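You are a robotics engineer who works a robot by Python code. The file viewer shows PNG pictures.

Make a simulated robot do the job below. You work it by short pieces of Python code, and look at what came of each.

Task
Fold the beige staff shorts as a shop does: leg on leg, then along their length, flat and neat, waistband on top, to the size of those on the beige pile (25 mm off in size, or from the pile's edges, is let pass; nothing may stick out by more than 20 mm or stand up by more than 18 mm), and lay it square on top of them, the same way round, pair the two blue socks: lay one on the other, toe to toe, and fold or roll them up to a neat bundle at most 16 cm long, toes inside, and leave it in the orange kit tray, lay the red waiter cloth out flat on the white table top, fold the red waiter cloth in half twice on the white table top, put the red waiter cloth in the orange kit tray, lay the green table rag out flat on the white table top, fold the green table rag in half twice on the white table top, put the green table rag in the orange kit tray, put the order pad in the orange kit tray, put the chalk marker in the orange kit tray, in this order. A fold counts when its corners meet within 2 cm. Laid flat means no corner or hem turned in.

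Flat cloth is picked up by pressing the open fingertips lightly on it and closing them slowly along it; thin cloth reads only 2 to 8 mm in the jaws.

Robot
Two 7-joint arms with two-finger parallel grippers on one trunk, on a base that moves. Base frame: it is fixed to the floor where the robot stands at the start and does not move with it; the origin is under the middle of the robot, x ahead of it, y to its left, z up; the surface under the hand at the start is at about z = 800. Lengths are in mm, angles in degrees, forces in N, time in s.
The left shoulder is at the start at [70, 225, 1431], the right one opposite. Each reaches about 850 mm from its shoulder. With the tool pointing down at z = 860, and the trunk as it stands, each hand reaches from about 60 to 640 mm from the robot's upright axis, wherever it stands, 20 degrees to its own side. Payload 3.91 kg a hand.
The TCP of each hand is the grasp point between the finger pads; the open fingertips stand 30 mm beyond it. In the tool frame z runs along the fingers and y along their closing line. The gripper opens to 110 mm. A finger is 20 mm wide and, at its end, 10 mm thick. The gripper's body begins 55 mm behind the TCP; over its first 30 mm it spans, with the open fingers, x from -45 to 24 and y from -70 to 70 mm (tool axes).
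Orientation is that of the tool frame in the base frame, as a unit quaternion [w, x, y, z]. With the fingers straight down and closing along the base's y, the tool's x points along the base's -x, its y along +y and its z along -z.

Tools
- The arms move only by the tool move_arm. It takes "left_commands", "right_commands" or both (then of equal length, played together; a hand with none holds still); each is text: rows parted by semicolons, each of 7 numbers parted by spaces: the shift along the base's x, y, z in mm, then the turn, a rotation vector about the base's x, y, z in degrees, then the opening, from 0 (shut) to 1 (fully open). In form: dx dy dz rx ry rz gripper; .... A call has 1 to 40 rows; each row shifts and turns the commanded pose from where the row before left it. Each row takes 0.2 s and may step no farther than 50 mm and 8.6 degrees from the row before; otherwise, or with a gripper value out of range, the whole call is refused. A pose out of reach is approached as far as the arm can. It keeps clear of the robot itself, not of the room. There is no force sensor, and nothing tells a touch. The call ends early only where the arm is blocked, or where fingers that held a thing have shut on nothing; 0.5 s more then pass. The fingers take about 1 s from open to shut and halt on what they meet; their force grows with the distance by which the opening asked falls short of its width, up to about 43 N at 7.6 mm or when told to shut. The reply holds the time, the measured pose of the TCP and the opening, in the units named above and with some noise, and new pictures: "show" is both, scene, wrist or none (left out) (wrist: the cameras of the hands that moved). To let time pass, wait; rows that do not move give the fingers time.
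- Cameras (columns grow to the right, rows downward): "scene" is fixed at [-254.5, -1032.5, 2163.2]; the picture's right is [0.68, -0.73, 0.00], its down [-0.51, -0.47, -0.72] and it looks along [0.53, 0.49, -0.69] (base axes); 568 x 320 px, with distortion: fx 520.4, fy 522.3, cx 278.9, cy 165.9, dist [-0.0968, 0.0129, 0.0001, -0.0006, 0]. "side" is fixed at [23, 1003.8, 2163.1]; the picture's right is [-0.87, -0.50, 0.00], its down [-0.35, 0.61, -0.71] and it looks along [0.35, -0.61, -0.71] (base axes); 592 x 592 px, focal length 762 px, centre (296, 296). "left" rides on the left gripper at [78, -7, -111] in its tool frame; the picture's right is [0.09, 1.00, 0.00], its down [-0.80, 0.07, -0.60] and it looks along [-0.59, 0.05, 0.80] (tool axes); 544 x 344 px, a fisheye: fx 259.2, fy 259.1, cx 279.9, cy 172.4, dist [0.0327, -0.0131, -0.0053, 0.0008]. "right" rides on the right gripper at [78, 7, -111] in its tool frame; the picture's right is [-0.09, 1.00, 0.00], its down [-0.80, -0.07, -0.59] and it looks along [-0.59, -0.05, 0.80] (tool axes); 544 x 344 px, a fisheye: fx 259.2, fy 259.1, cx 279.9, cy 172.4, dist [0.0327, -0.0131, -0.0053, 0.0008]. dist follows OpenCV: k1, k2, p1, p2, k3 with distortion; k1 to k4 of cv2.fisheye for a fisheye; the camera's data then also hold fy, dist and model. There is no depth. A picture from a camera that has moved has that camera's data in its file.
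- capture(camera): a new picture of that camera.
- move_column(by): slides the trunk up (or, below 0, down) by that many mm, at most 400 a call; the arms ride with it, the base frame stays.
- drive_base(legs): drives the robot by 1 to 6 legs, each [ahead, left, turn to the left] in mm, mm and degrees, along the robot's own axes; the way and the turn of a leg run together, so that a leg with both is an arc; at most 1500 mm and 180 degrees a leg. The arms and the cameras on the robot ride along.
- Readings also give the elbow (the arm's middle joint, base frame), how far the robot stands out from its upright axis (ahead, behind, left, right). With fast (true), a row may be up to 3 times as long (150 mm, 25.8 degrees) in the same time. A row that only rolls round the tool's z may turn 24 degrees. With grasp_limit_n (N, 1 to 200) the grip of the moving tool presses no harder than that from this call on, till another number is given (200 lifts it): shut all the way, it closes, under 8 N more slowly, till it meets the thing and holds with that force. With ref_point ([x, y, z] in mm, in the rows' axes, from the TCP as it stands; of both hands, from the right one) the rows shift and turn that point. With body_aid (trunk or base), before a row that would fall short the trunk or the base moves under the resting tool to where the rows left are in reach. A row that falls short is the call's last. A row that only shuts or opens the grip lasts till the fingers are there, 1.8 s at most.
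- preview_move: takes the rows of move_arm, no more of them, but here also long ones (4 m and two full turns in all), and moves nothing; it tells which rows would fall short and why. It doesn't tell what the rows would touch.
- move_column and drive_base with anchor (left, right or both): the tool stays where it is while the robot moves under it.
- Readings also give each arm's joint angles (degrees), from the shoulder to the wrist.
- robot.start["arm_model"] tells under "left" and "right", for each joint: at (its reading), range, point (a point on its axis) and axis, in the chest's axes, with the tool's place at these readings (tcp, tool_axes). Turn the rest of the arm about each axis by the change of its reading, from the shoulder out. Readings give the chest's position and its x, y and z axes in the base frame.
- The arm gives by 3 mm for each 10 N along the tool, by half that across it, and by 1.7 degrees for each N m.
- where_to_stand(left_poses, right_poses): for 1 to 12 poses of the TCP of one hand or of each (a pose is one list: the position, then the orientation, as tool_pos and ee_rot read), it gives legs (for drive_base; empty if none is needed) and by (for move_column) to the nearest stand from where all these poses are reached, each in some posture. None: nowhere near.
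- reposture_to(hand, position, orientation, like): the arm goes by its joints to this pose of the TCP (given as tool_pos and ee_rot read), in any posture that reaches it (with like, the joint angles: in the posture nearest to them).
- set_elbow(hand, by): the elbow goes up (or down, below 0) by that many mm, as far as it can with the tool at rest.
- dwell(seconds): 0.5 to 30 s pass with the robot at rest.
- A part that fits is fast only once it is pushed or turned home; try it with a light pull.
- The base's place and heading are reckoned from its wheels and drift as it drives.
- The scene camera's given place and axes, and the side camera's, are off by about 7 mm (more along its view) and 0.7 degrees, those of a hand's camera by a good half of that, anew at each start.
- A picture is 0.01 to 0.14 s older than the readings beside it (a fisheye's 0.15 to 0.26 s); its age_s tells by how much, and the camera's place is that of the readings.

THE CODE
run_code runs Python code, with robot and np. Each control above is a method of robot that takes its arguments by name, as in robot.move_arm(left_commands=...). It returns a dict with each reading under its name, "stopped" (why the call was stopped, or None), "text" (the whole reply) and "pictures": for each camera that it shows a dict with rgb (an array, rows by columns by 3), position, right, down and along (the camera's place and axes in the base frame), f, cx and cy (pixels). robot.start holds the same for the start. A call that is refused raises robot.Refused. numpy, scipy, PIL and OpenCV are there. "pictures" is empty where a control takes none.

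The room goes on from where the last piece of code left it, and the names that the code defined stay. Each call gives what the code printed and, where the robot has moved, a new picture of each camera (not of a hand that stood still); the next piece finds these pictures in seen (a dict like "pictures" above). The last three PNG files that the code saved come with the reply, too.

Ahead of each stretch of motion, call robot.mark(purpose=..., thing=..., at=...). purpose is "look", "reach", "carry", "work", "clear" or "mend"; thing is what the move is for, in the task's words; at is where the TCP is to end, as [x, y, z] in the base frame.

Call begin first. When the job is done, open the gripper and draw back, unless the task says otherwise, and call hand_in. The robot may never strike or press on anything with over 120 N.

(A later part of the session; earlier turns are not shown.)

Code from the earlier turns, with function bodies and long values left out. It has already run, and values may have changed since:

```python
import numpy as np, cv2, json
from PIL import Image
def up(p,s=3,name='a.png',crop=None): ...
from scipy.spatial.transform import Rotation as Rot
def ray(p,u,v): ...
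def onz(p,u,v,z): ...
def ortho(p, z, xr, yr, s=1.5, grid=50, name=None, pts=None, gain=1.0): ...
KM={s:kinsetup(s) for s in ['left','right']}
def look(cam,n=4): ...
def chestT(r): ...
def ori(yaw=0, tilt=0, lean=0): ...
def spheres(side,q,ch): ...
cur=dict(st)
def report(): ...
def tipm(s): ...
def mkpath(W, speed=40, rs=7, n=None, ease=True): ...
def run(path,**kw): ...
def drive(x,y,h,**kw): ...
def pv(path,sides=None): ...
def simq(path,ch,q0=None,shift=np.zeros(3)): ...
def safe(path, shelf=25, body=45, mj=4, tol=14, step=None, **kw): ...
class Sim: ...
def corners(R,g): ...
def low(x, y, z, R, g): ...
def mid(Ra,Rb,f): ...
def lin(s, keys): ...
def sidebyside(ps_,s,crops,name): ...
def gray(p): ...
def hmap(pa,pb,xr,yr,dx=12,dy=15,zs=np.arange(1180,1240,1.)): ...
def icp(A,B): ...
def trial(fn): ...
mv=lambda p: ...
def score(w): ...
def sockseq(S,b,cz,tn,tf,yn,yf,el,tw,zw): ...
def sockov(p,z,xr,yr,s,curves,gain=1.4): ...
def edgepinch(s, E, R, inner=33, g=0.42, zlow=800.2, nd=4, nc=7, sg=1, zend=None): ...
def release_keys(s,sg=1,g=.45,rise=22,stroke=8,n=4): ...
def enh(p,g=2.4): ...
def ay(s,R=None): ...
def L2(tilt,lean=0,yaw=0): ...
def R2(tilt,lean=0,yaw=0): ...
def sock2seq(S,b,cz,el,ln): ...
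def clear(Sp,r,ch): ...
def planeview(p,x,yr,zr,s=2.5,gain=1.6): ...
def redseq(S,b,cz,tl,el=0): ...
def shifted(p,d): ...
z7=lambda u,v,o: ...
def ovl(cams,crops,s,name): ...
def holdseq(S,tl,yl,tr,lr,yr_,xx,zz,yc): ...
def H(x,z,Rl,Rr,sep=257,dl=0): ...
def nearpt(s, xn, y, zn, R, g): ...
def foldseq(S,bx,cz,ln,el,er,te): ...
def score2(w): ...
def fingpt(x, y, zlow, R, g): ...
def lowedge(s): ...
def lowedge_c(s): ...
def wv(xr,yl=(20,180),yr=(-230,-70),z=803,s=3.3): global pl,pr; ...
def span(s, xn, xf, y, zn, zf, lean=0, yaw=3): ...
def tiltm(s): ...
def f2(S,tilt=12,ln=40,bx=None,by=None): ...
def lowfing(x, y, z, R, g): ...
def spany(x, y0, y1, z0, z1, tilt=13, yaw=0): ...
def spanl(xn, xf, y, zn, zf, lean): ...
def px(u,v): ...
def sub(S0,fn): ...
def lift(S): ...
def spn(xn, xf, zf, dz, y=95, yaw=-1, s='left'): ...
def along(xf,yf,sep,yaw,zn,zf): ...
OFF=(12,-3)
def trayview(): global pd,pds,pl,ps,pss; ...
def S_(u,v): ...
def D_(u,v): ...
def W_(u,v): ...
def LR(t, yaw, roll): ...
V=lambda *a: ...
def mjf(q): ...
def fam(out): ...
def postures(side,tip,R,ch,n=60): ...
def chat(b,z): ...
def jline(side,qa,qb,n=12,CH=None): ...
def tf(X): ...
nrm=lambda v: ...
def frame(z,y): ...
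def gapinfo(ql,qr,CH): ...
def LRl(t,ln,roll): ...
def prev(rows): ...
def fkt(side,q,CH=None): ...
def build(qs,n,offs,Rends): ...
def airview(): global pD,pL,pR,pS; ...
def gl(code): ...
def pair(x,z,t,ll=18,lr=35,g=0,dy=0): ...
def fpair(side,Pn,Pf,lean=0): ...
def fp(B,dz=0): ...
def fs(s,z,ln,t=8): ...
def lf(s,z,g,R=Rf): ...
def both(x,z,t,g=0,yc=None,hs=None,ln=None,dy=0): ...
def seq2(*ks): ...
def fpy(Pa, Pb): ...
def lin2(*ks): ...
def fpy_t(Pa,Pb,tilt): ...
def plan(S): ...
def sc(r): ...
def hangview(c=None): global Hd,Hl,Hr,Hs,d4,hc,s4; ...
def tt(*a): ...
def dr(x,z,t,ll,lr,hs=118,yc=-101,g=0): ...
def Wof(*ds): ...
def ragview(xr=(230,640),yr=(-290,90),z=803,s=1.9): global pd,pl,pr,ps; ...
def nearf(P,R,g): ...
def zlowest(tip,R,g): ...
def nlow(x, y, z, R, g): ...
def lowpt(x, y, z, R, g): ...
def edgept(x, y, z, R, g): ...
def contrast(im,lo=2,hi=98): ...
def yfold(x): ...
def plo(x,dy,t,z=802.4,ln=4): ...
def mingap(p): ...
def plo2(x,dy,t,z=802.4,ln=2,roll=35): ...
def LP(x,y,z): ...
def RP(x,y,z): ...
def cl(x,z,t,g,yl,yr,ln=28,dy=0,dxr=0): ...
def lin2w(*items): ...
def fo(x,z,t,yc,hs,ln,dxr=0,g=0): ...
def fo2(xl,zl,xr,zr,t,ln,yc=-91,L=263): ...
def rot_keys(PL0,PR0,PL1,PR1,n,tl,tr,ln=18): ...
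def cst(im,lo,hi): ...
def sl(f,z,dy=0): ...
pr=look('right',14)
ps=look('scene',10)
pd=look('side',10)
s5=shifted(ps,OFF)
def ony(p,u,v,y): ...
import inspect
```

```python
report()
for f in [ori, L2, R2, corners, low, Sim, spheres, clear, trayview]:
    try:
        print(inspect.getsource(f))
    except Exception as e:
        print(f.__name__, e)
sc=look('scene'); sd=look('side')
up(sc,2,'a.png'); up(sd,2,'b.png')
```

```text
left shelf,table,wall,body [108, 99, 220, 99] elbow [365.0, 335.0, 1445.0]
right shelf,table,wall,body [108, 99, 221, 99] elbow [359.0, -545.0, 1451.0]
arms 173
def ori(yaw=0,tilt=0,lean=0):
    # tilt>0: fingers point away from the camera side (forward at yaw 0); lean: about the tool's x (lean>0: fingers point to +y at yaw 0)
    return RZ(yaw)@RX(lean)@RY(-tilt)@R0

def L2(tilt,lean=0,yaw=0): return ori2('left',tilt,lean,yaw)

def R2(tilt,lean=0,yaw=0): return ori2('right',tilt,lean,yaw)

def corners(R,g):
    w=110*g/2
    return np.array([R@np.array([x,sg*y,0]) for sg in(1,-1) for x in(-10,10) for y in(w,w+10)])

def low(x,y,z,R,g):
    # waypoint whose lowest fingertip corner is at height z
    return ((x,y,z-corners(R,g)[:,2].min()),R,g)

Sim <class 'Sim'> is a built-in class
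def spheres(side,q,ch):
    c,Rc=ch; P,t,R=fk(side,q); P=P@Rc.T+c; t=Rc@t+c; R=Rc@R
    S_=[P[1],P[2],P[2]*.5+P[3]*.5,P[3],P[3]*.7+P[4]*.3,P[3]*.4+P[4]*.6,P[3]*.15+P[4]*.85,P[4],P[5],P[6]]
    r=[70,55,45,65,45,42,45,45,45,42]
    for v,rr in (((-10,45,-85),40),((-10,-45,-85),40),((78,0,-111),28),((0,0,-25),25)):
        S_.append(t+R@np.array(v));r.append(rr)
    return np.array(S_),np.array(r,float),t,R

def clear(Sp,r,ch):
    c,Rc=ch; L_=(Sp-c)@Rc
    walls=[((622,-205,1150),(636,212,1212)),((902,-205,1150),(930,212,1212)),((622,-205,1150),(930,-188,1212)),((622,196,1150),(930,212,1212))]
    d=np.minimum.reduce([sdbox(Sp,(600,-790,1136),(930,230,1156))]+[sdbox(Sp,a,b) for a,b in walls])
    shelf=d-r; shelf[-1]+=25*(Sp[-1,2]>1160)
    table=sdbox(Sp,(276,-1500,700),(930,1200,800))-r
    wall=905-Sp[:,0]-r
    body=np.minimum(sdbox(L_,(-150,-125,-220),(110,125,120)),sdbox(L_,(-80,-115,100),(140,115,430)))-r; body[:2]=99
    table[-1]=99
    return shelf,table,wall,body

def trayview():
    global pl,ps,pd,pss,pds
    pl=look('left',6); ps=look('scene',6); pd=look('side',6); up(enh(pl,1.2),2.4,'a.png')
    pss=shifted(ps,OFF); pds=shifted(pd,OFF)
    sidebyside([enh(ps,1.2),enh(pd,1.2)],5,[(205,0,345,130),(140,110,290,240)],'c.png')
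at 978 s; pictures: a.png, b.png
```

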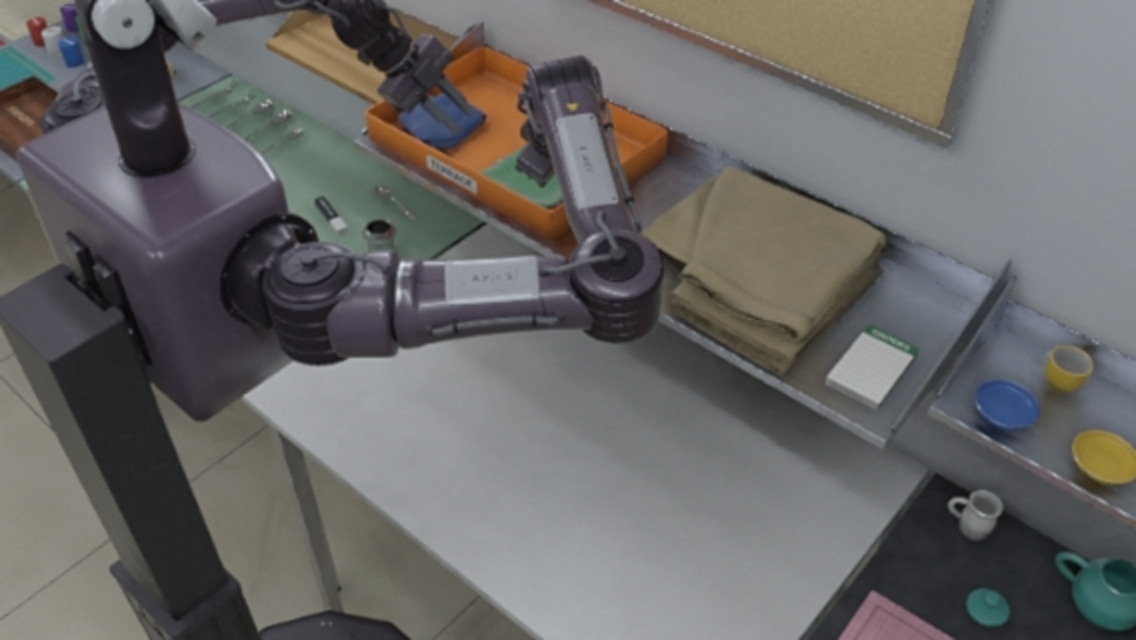

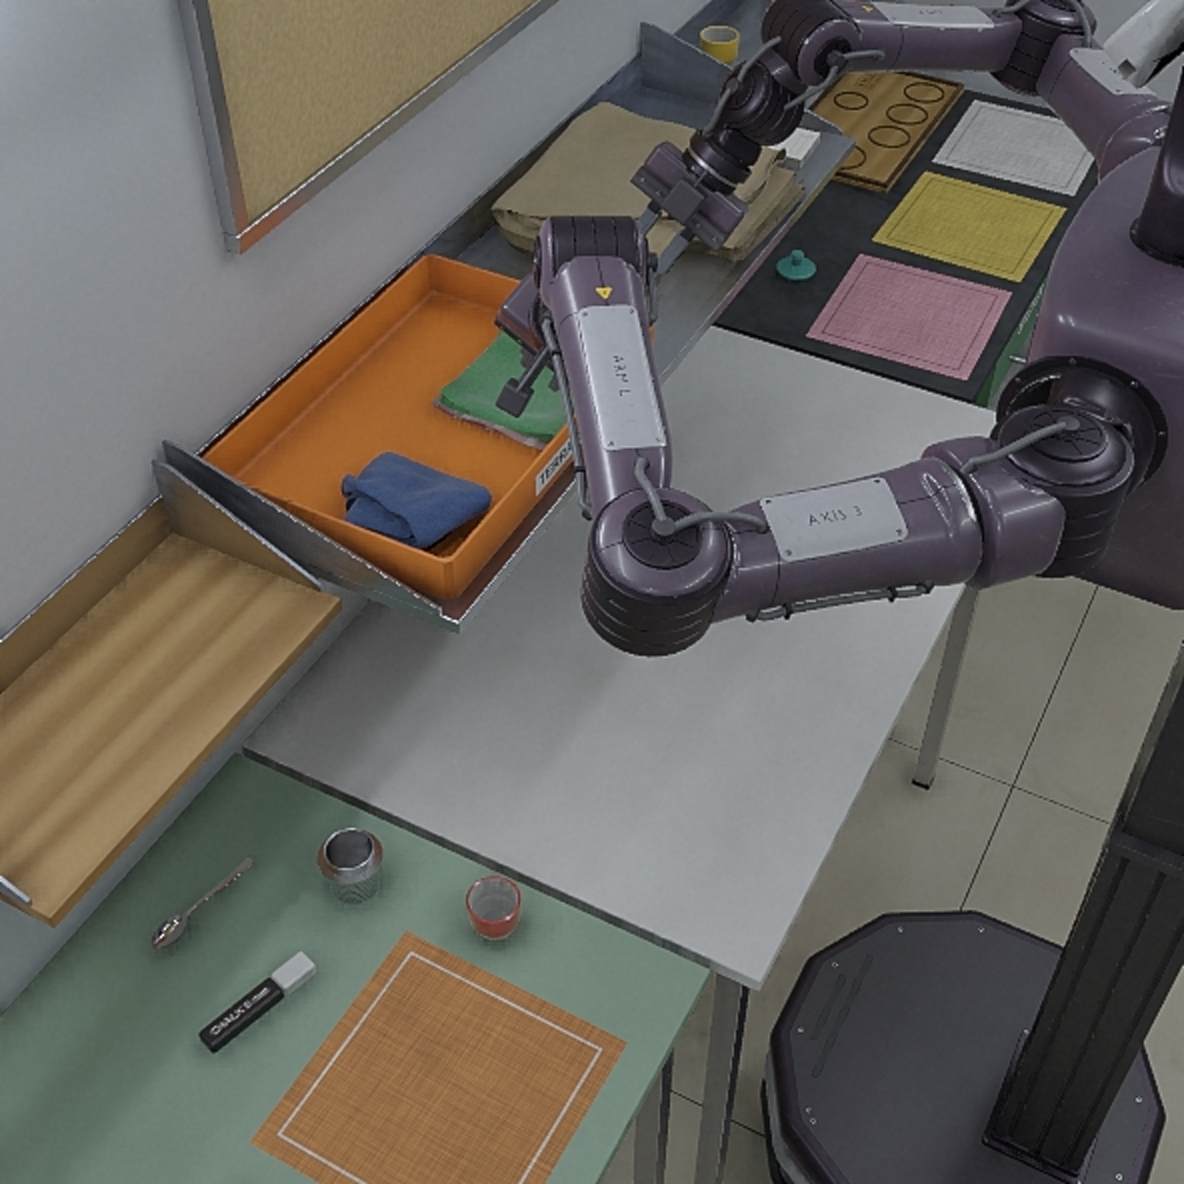

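```python
pl=look('left',6); pr=look('right',6)
pss=shifted(sc,OFF); pds=shifted(sd,OFF)
a=ortho(pds,1168,(600,950),(-250,260),s=1.6,grid=50,gain=1.2)
b=ortho(pl,1168,(600,950),(-250,260),s=1.6,grid=50,gain=1.2)
Image.fromarray(np.vstack([a,b])).save('a.png')
c=ortho(pss,1171,(580,950),(-850,-500),s=2.4,grid=50,gain=1.1,name='b.png')
sidebyside([enh(pl,1.2),enh(pr,1.2)],1.6,[None,None],'c.png')
```

```text
Traceback (most recent call last):
  File "code519", line 8, in <module>
    sidebyside([enh(pl,1.2),enh(pr,1.2)],1.6,[None,None],'c.png')
    ~~~~~~~~~~^^^^^^^^^^^^^^^^^^^^^^^^^^^^^^^^^^^^^^^^^^^^^^^^^^^
  File "code180", line 3, in sidebyside
    Image.fromarray(np.hstack([cv2.resize(p['rgb'][c[1]:c[3],c[0]:c[2]],None,fx=s,fy=s,interpolation=cv2.INTER_CUBIC) for p,c in zip(ps_,crops)])).save(name)
                                                   ~^^^
TypeError: 'NoneType' object is not subscriptable
at 978 s; pictures: a.png, b.png
```

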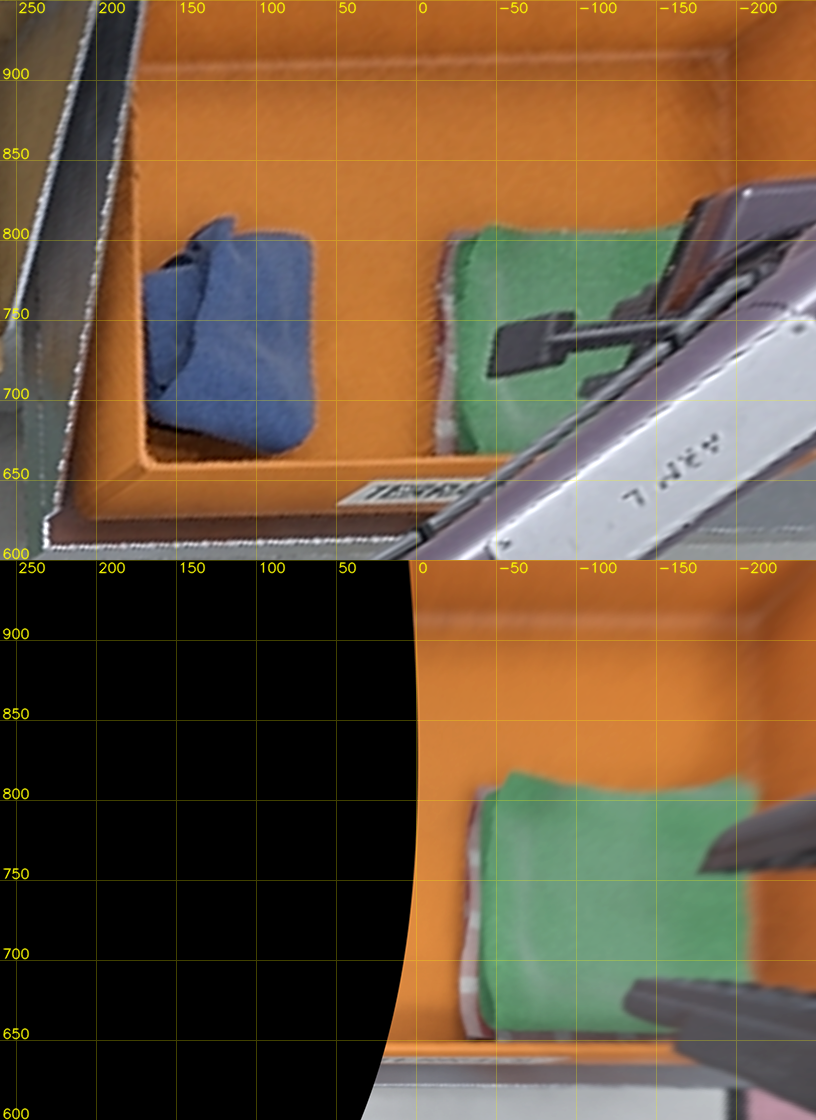

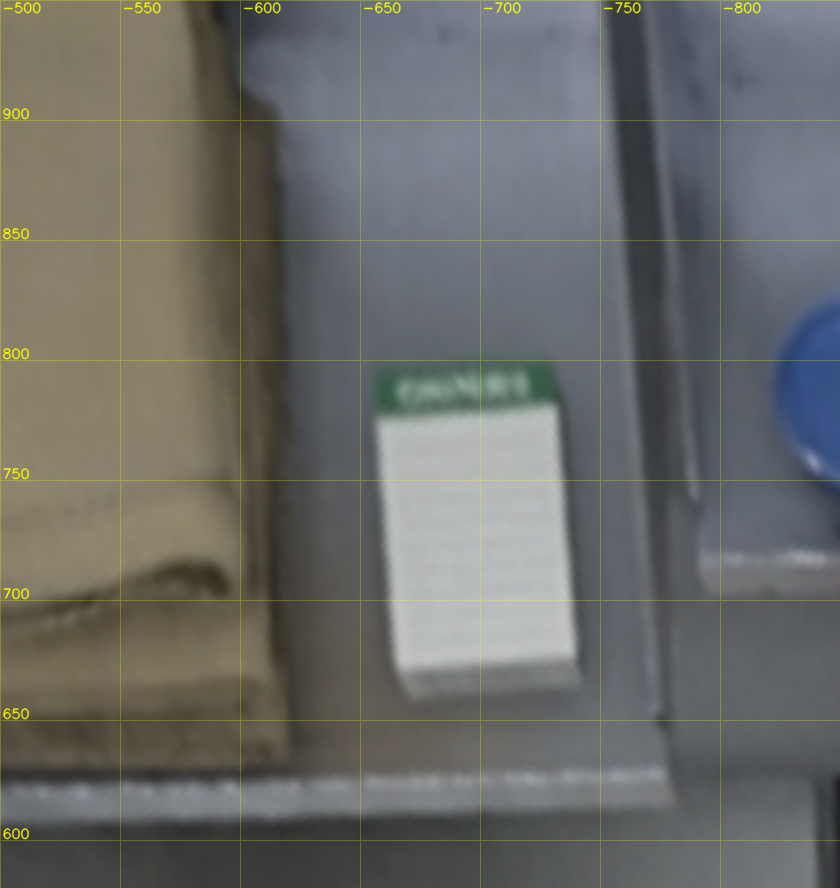

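```python
RP=ori(4,30)
def seqpad(S,by=110,tl=30):
    RP=ori(4,tl)
    S.arms({'right':[((640,-330,1310),mid(R2(28,26),RP,.3),.4),((650,-590,1305),mid(R2(28,26),RP,.85),.75),((700,-700,1240),RP,.84)],
            'left':[((600,20,1295),L2(24,27),.22),((520,90,1290),L2(17,29),.3),((490,120,1280),L2(15,30),.3)]},'pre')
    S.arms({'right':[((734,-698,1162),RP,.84)]},'down')
    S.arms({'right':[((720,-700,1225),RP,.66),((660,-690,1290),RP,.66),((620,-560,1310),ori(2,tl),.66),((640,-330,1300),ori(0,tl),.66),((700,-210,1290),ori(0,tl),.66)]},'up')
    S.drive(80,by,0)
    S.arms({'right':[((835,22,1230),ori(0,tl),.66),((845,22,1173),ori(0,tl),.66)]},'place')
for by in (60,110,160):
    for tl in (30,35):
        w,log=trial(lambda S:seqpad(S,by,tl)); print(by,tl,w)
        if by==110:
            for l in log: print('   ',l)
```

```text
60 30 {'shelf': 53, 'table': 99, 'body': 99, 'mj': 0, 'err': 0, 'gap': 283}
60 35 {'shelf': 43, 'table': 99, 'body': 99, 'mj': 0, 'err': 0, 'gap': 283}
110 30 {'shelf': 53, 'table': 99, 'body': 99, 'mj': 0, 'err': 0, 'gap': 283}
    ('pre', {'right': ([115, 99, 207, 99], 5, 0, [93, 63, -80, 44, -73, 4, 66]), 'left': ([109, 99, 220, 99], 10, 0, [90, 87, -70, 128, -73, 24, 47])}, 310)
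    ('down', {'right': ([53, 99, 173, 99], 13, 0, [85, 53, -83, 29, -63, 10, 62])}, 310)
    ('up', {'right': ([69, 99, 174, 99], 0, 0, [106, 28, -92, 89, -81, -12, 150])}, 283)
    ('drive', {'left': ([175, 99, 357, 99], 11, 0, [90, 87, -70, 128, -73, 24, 47]), 'right': ([121, 99, 207, 99], 3, 0, [106, 28, -92, 89, -81, -12, 150])}, 283)
    ('place', {'right': ([55, 99, 62, 99], 4, 0, [93, 5, -102, 38, -60, -6, 124])}, 310)
110 35 {'shelf': 43, 'table': 99, 'body': 99, 'mj': 0, 'err': 0, 'gap': 283}
    ('pre', {'right': ([115, 99, 211, 99], 11, 0, [89, 70, -78, 54, -66, 5, 70]), 'left': ([109, 99, 220, 99], 10, 0, [90, 87, -70, 128, -73, 24, 47])}, 310)
    ('down', {'right': ([49, 99, 177, 99], 19, 0, [81, 61, -81, 42, -56, 10, 68])}, 310)
    ('up', {'right': ([65, 99, 178, 99], 0, 0, [102, 31, -87, 94, -82, -20, 151])}, 283)
    ('drive', {'left': ([175, 99, 357, 99], 11, 0, [90, 87, -70, 128, -73, 24, 47]), 'right': ([122, 99, 212, 99], 2, 0, [102, 31, -87, 94, -82, -20, 151])}, 283)
    ('place', {'right': ([43, 99, 66, 99], 4, 0, [91, 11, -97, 48, -57, -16, 124])}, 310)
160 30 {'shelf': 53, 'table': 99, 'body': 99, 'mj': 0, 'err': 0, 'gap': 283}
160 35 {'shelf': 43, 'table': 99, 'body': 99, 'mj': 0, 'err': 0, 'gap': 283}
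at 978 s; pictures: none, as the robot has not moved
```

```python
print(KM['right'][5].round())
def seqpad(S,by=110,tl=30,el=None,cx=720,ln=8):
    RP=ori(4,tl)
    S.arms({'right':[((650,-330,1310),mid(R2(28,26),RP,.3),.4),((670,-590,1305),mid(R2(28,26),RP,.85),.75),((700,-700,1240),RP,.84)],
            'left':[((600,20,1295),L2(24,27),.22),((520,90,1290),L2(17,29),.3),((490,120,1280),L2(15,30),.3)]},'pre')
    if el: S.elbow('right',el)
    S.arms({'right':[((734,-698,1162),RP,.84)]},'down')
    yr=-104-(by-22)
    S.arms({'right':[((725,-700,1225),RP,.66),((cx-20,-680,1295),ori(3,tl+3,ln/2),.66),((cx,-560,1305),ori(2,tl+5,ln),.66),((cx+20,yr-20,1295),ori(0,tl+5,ln),.66)]},'up')
    S.drive(80,by,0)
    S.arms({'right':[((835,22,1230),ori(0,tl),.66),((845,22,1173),ori(0,tl),.66)]},'place')
for by in (110,180,250):
    for tl in (33,38):
      for el in (None,1300):
        w,log=trial(lambda S:seqpad(S,by,tl,el)); print(by,tl,el,w,[(l[0],l[1]['right'][1],l[1]['right'][3]) for l in log if l[0] in('down','up','place')])
```

```text
[[ -66.  170.]
 [ -23.  147.]
 [-147.  147.]
 [   2.  144.]
 [ -84.   84.]
 [-115.  115.]
 [-172.  172.]]
110 33 None {'shelf': 48, 'table': 99, 'body': 99, 'mj': 8, 'err': 0, 'gap': 308} [('down', 16, [83, 58, -82, 38, -59, 10, 66]), ('up', 8, [93, 33, -76, 88, -76, -24, 141]), ('place', 9, [88, 9, -88, 43, -61, -20, 118])]
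limit [ 62.1  51.9  -0.7  39.9 -84.  -43.7  44.4] 1370.2606868019627
110 33 1300 {'shelf': 48, 'table': 99, 'body': 99, 'mj': 0, 'err': 0, 'gap': 310} [('down', 2, [61, 48, -5, 30, -68, -39, 31]), ('up', 0, [82, 30, -60, 86, -84, -34, 136]), ('place', 2, [82, 10, -73, 42, -62, -32, 108])]
110 38 None {'shelf': 37, 'table': 99, 'body': 99, 'mj': 10, 'err': 0, 'gap': 310} [('down', 24, [79, 65, -81, 47, -51, 11, 71]), ('up', 11, [91, 36, -77, 93, -72, -30, 142]), ('place', 12, [86, 14, -88, 52, -56, -26, 120])]
limit [ 53.   44.   26.6  46.3 -84.  -59.4  36.2] 1327.37552880948
110 38 1300 {'shelf': 37, 'table': 99, 'body': 60, 'mj': 0, 'err': 0, 'gap': 303} [('down', 3, [49, 41, 21, 40, -65, -51, 20]), ('up', 0, [45, -15, 10, 91, -83, -99, 79]), ('place', 2, [60, 9, -37, 56, -46, -61, 76])]
180 33 None {'shelf': 48, 'table': 99, 'body': 99, 'mj': 9, 'err': 0, 'gap': 310} [('down', 16, [83, 58, -82, 38, -59, 10, 66]), ('up', 10, [92, 44, -75, 91, -74, -21, 134]), ('place', 10, [87, 20, -86, 50, -60, -19, 114])]
limit [ 62.1  51.9  -0.7  39.9 -84.  -43.7  44.4] 1370.2606868019627
180 33 1300 {'shelf': 48, 'table': 99, 'body': 99, 'mj': 0, 'err': 0, 'gap': 310} [('down', 2, [61, 48, -5, 30, -68, -39, 31]), ('up', 0, [77, 39, -52, 89, -84, -32, 128]), ('place', 1, [78, 19, -66, 49, -63, -33, 102])]
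180 38 None {'shelf': 37, 'table': 99, 'body': 99, 'mj': 10, 'err': 0, 'gap': 310} [('down', 24, [79, 65, -81, 47, -51, 11, 71]), ('up', 14, [90, 47, -76, 97, -69, -25, 135]), ('place', 15, [85, 24, -87, 58, -55, -24, 115])]
limit [ 53.   44.   26.6  46.3 -84.  -59.4  36.2] 1327.37552880948
180 38 1300 {'shelf': 37, 'table': 99, 'body': 62, 'mj': 0, 'err': 0, 'gap': 305} [('down', 3, [49, 41, 21, 40, -65, -51, 20]), ('up', 0, [47, -18, 26, 93, -84, -102, 64]), ('place', 0, [55, 14, -27, 61, -47, -62, 67])]
250 33 None {'shelf': 48, 'table': 99, 'body': 99, 'mj': 9, 'err': 0, 'gap': 310} [('down', 16, [83, 58, -82, 38, -59, 10, 66]), ('up', 10, [91, 53, -74, 91, -71, -17, 126]), ('place', 12, [86, 28, -85, 52, -59, -17, 108])]
limit [ 62.1  51.9  -0.7  39.9 -84.  -43.7  44.4] 1370.2606868019627
250 33 1300 {'shelf': 48, 'table': 99, 'body': 99, 'mj': 0, 'err': 0, 'gap': 310} [('down', 2, [61, 48, -5, 30, -68, -39, 31]), ('up', 0, [71, 45, -44, 88, -84, -30, 119]), ('place', 1, [74, 26, -58, 50, -63, -34, 93])]
250 38 None {'shelf': 37, 'table': 99, 'body': 99, 'mj': 10, 'err': 0, 'gap': 310} [('down', 24, [79, 65, -81, 47, -51, 11, 71]), ('up', 17, [89, 56, -75, 97, -66, -20, 126]), ('place', 18, [84, 33, -85, 60, -53, -21, 109])]
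limit [ 53.   44.   26.6  46.3 -84.  -59.4  36.2] 1327.37552880948
250 38 1300 {'shelf': 37, 'table': 99, 'body': 69, 'mj': 0, 'err': 0, 'gap': 305} [('down', 3, [49, 41, 21, 40, -65, -51, 20]), ('up', 0, [51, -18, 40, 93, -84, -104, 51]), ('place', 0, [51, 17, -17, 62, -48, -62, 57])]
at 978 s; pictures: none, as the robot has not moved
```

```python
RP=ori(4,35)
p=mkpath({'right':[((650,-330,1310),mid(R2(28,26),RP,.3),.4),((665,-590,1305),mid(R2(28,26),RP,.85),.75),((700,-700,1235),RP,.84)],
          'left':[((600,20,1295),L2(24,27),.22),((530,90,1290),L2(17,29),.3),((500,130,1280),L2(15,30),.3)]},38,7)
print(len(p['left'][0]),simq(p,chestT(cur)),min(mingap(p)),pv(p))
robot.mark(purpose='reach',thing='order pad',at=[718,-699,1187])
r=safe(p,shelf=20,mj=3,tol=45)
report()
pr=look('right',5); ps=look('scene',5); pss=shifted(ps,OFF)
ortho(pr,1171,(600,900),(-850,-550),s=2.6,grid=50,gain=1.1,name='a.png')
```

```text
16 {'right': ([116, 99, 211, 99], 11, 0, [88, 71, -78, 55, -65, 6, 70]), 'left': ([109, 99, 221, 99], 10, 0, [90, 86, -70, 126, -74, 24, 44])} 197 every row is in reach
right tip [ 697.1 -699.8 1236.1] err [-2.7  0.1  1.2] w 92.8 q [87, 72, -76, 57, -66, 5, 71]
left tip [ 497.7  131.1 1281.7] err [-2.4  1.1  1.7] w 32.8 q [87, 88, -67, 127, -74, 25, 44]
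left shelf,table,wall,body [176, 99, 356, 99] elbow [184.0, 421.0, 1447.0]
right shelf,table,wall,body [127, 99, 218, 99] elbow [260.0, -608.0, 1440.0]
arms 310
at 982 s; pictures: scene, right, left, side, a.png
```

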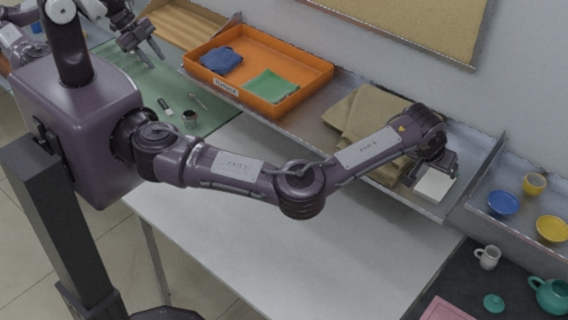

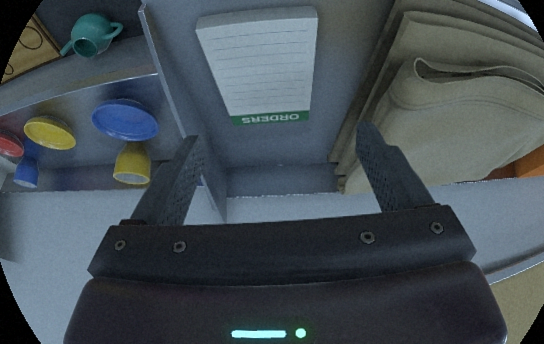

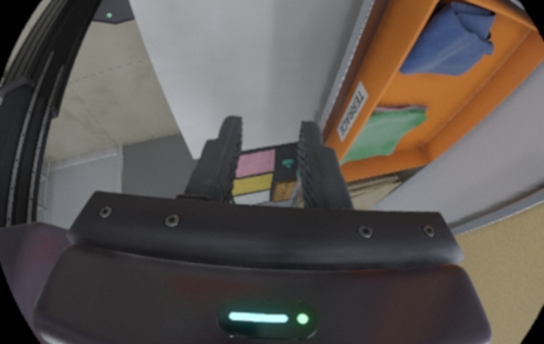

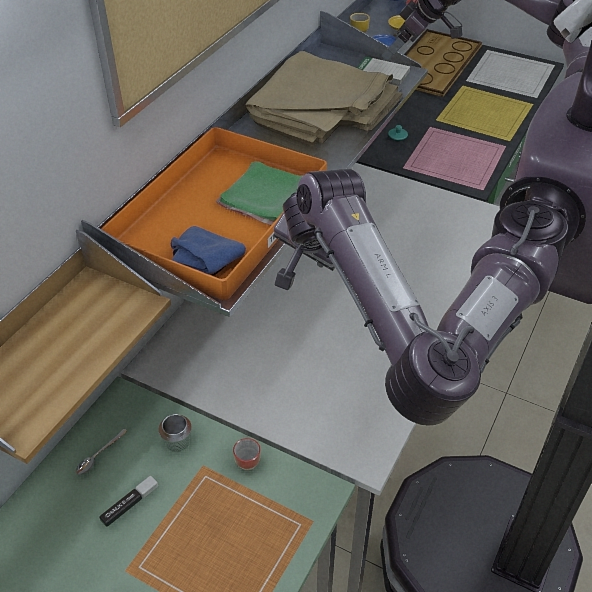

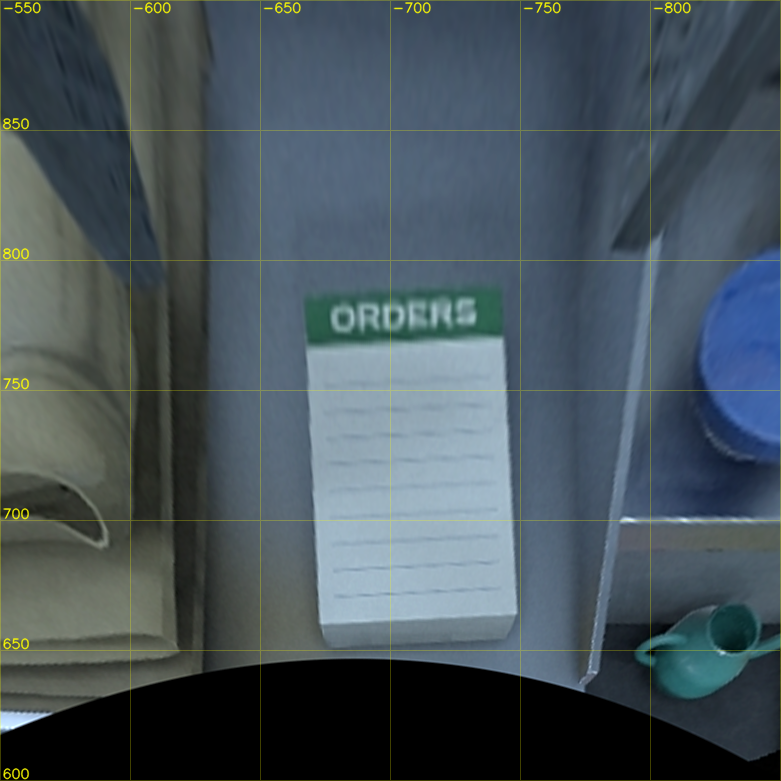

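```python
RP=ori(3,35)
w=low(732,-707,1156,RP,.81); print(w[0])
p=mkpath({'right':[((722,-706.5,1195),RP,.81),w]},22,6)
print(len(p['right'][0]),simq(p,chestT(cur)),pv(p))
robot.mark(purpose='reach',thing='order pad',at=list(np.array(w[0])-30*RP[:,2]))
r=safe(p,shelf=20,mj=3,tol=45)
pr=look('right',4); up(enh(pr,1.3),2.2,'a.png')
ortho(pr,1171,(650,850),(-810,-610),s=3.5,grid=50,gain=1.3,name='b.png')
```

```text
(732, -707, np.float64(1161.7357643635105))
6 {'right': ([49, 99, 179, 99], 19, 0, [80, 62, -80, 41, -56, 10, 67])} every row is in reach
right tip [ 729.1 -706.6 1165.6] err [-3.   0.5  3.8] w 89.7 q [79, 64, -78, 45, -56, 8, 68]
at 984 s; pictures: scene, right, side, a.png, b.png
```

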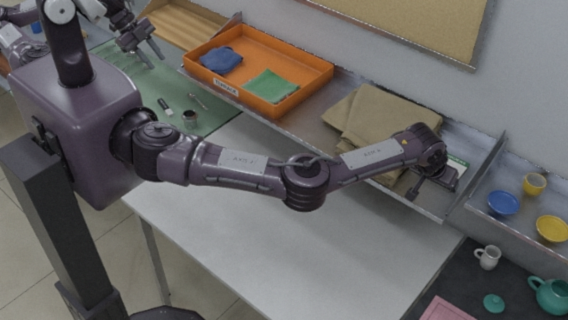

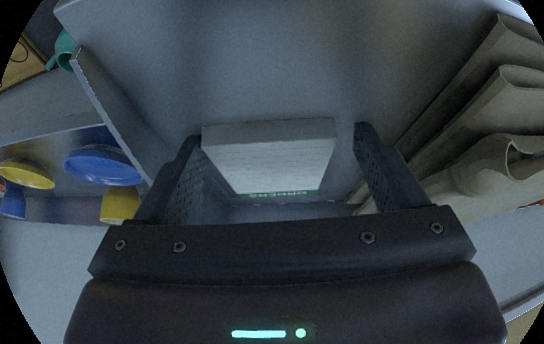

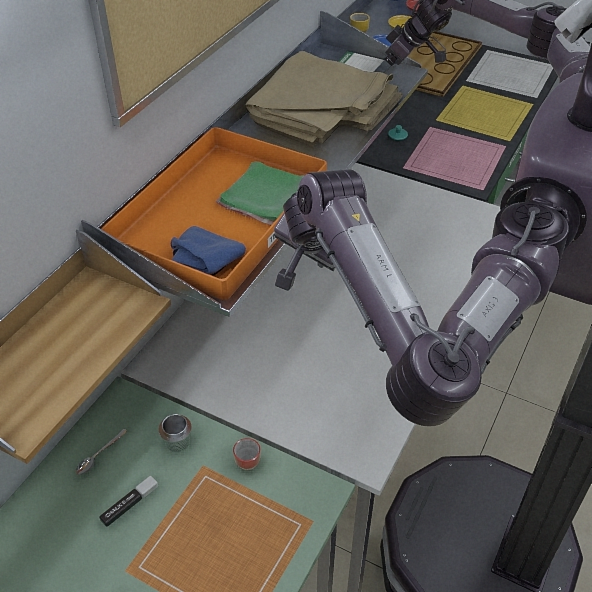

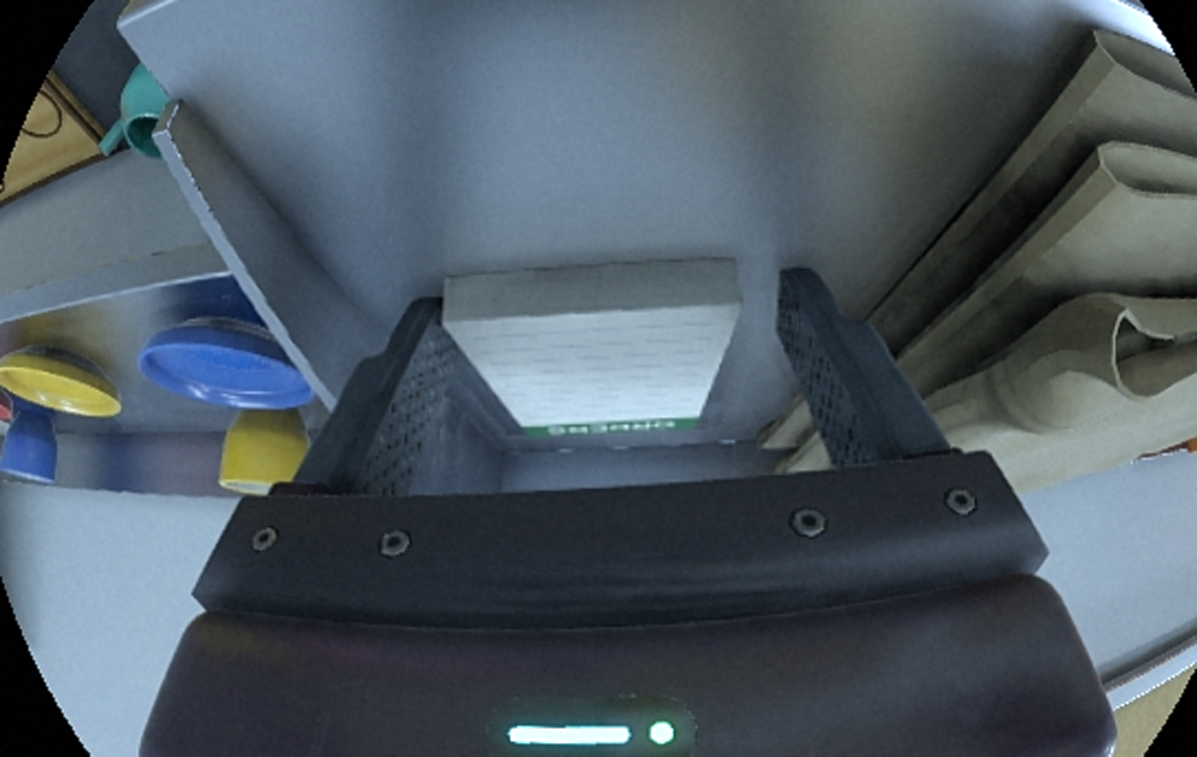

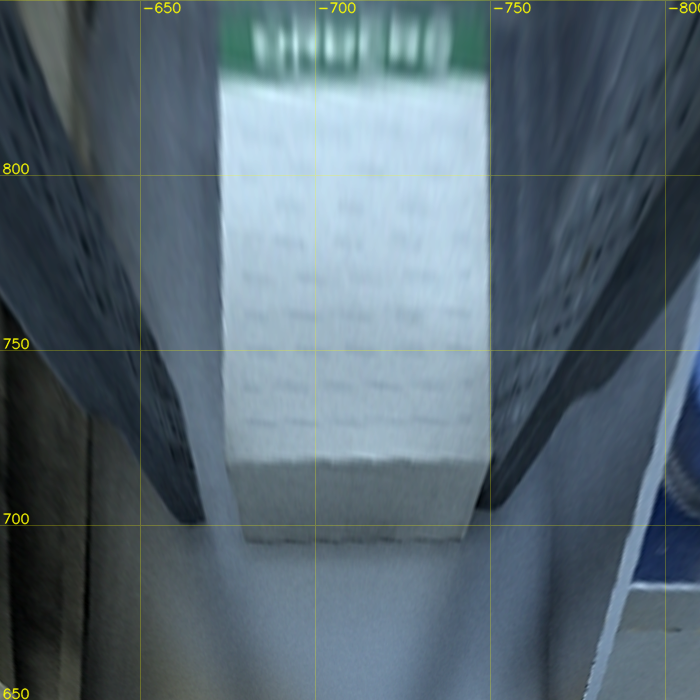

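```python
ps=look('scene',6); pd=look('side',6); pr=look('right',6)
pss=shifted(ps,OFF); pds=shifted(pd,OFF)
up(enh(ps,1.2),7,'a.png',(380,100,520,230))
up(enh(pd,1.2),7,'b.png',(320,0,460,110))
up(enh(pr,1.6),4,'c.png',(60,30,420,240))
print(pr['position'], tipm('right'))
```

```text
[ 591.56841234 -706.14222812 1231.68763303] [ 729.05885533 -706.58297265 1165.57522928]
at 984 s; pictures: a.png, b.png, c.png
```

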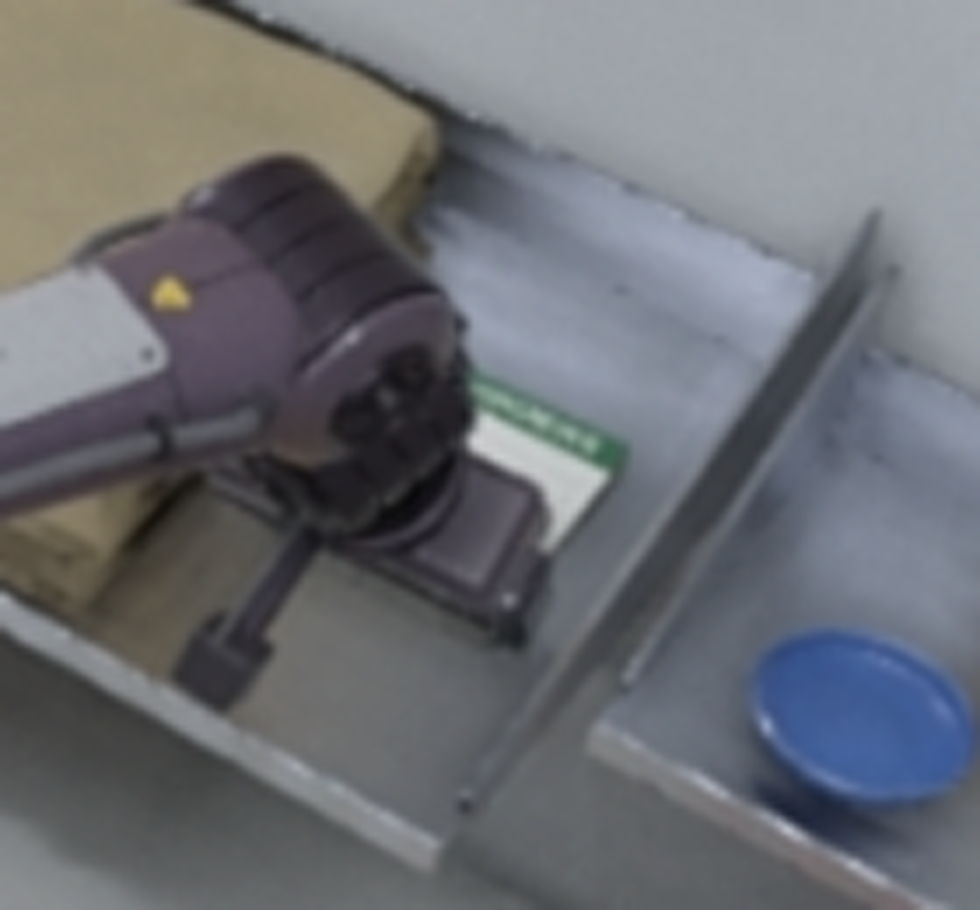

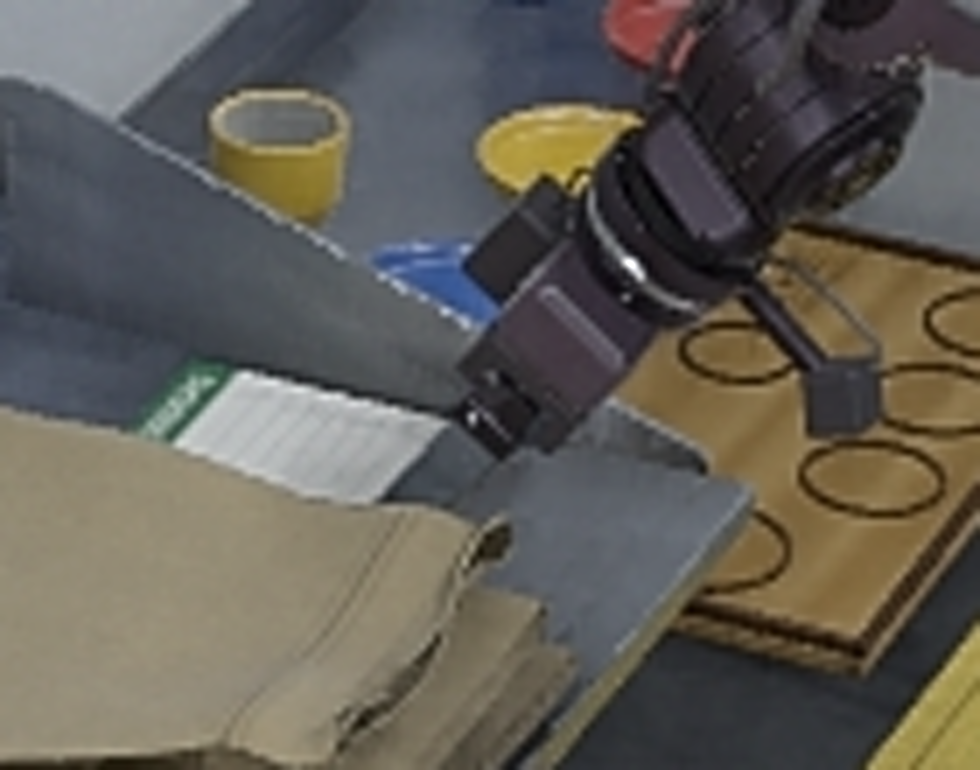

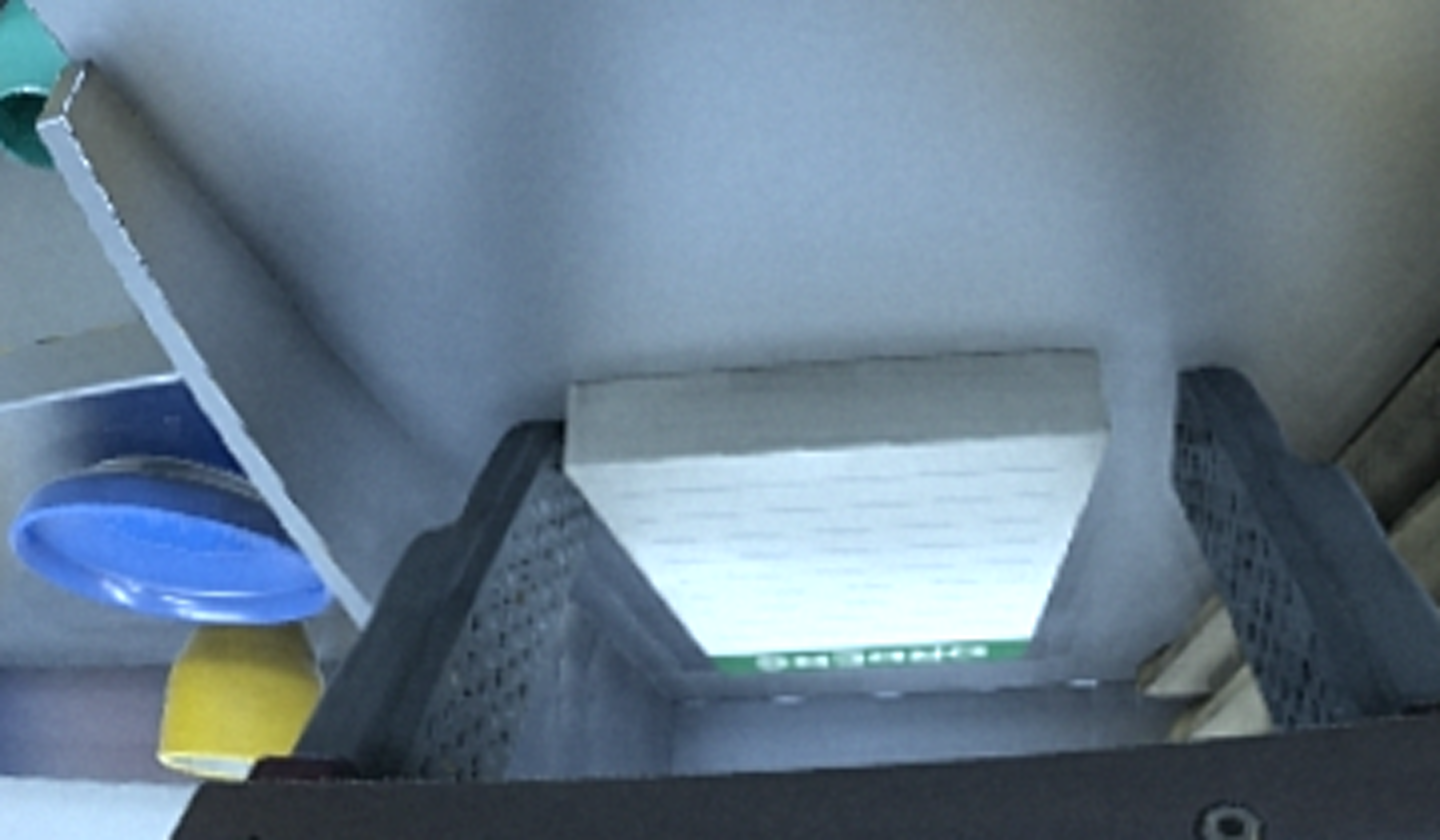

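```python
def c4(u,v): return 60+(u+.5)/4-.5,30+(v+.5)/4-.5
print('scene far-right before',onz(pss,458.8,174.3,1171).round(),'now',onz(pss,380+626/7-.5,100+443/7-.5,1171).round())
print('side far-right now',onz(pds,320+192/7-.5,362/7-.5,1171).round(),'near-right',onz(pds,320+448/7-.5,422/7-.5,1171).round())
for z in (1166,1171,1176):
    print(z,[onz(pr,*c4(*q),z).round().tolist()[:2] for q in[(566,468),(1108,427),(725,672),(1022,657)]])
for z in (1150,1155,1160):
    print('bottom',z,[onz(pr,*c4(*q),z).round().tolist()[:2] for q in[(570,385),(1097,350)]],'bracket base',[onz(pr,*c4(*q),z).round().tolist()[:2] for q in[(92,63),(270,275),(430,450),(680,700)]])
Rm=Rot.from_quat(np.roll(cur['right_ee_rot'],-1)).as_matrix(); P=np.array(cur['right_tool_pos'])
def ontool(p,u,v,x=10):
    o,d=ray(p,u,v); o=Rm.T@(o-P); d=Rm.T@d; return (o+d*(x-o[0])/d[0]).round(1).tolist()
print('right finger',[ontool(pr,*c4(*q)) for q in[(563,420),(515,422),(460,525),(415,540),(295,755),(480,600)]])
print('left finger',[ontool(pr,*c4(*q)) for q in[(1180,372),(1240,370),(1290,460),(1335,463),(1440,615)]])
```

```text
scene far-right before [ 797. -730. 1171.] now [ 856. -729. 1171.]
side far-right now [ 856. -730. 1171.] near-right [ 751. -736. 1171.]
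1166 [[730.0, -753.0], [727.0, -672.0], [866.0, -751.0], [868.0, -670.0]]
1171 [[719.0, -750.0], [716.0, -675.0], [845.0, -748.0], [847.0, -672.0]]
1176 [[709.0, -746.0], [706.0, -677.0], [824.0, -744.0], [826.0, -675.0]]
bottom 1150 [[732.0, -755.0], [732.0, -671.0]] bracket base [[649.0, -788.0], [693.0, -788.0], [751.0, -788.0], [976.0, -787.0]]
bottom 1155 [[724.0, -752.0], [723.0, -673.0]] bracket base [[646.0, -783.0], [687.0, -783.0], [741.0, -783.0], [952.0, -782.0]]
bottom 1160 [[715.0, -749.0], [714.0, -675.0]] bracket base [[642.0, -778.0], [681.0, -778.0], [731.0, -778.0], [929.0, -777.0]]
right finger [[10.0, -44.5, 27.1], [10.0, -52.5, 28.3], [10.0, -51.7, 0.8], [10.0, -57.2, -1.8], [10.0, -57.1, -39.5], [10.0, -43.4, -15.5]]
left finger [[10.0, 44.1, 26.7], [10.0, 53.0, 26.5], [10.0, 51.8, 1.3], [10.0, 57.3, -0.0], [10.0, 57.9, -29.8]]
at 984 s; pictures: none, as the robot has not moved
```

```python
RP=ori(1,35)
p=lin('right',[((735,-711.5,1166.5),RP,.83,1),((755,-711.5,1166.5),RP,.83,1),((775,-711.3,1166.3),RP,.83,1),((787,-711,1165.5),RP,.83,1)])
print(simq(p,chestT(cur)),pv(p))
robot.mark(purpose='mend',thing='order pad',at=list(np.array([787,-711,1165.5])-30*RP[:,2]))
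r=safe(p,shelf=20,mj=3,tol=45)
pr=look('right',4); up(enh(pr,1.4),2.2,'a.png')
ortho(pr,1171.5,(680,900),(-810,-610),s=3.2,grid=50,gain=1.3,name='b.png')
```

```text
{'right': ([52, 99, 124, 99], 7, 0, [87, 39, -122, 10, -38, 41, 90])} every row is in reach
right tip [ 786.3 -712.6 1166.7] err [-0.7 -1.6  1.2] w 89.9 q [88, 40, -112, 9, -47, 36, 79]
at 985 s; pictures: scene, right, side, a.png, b.png
```

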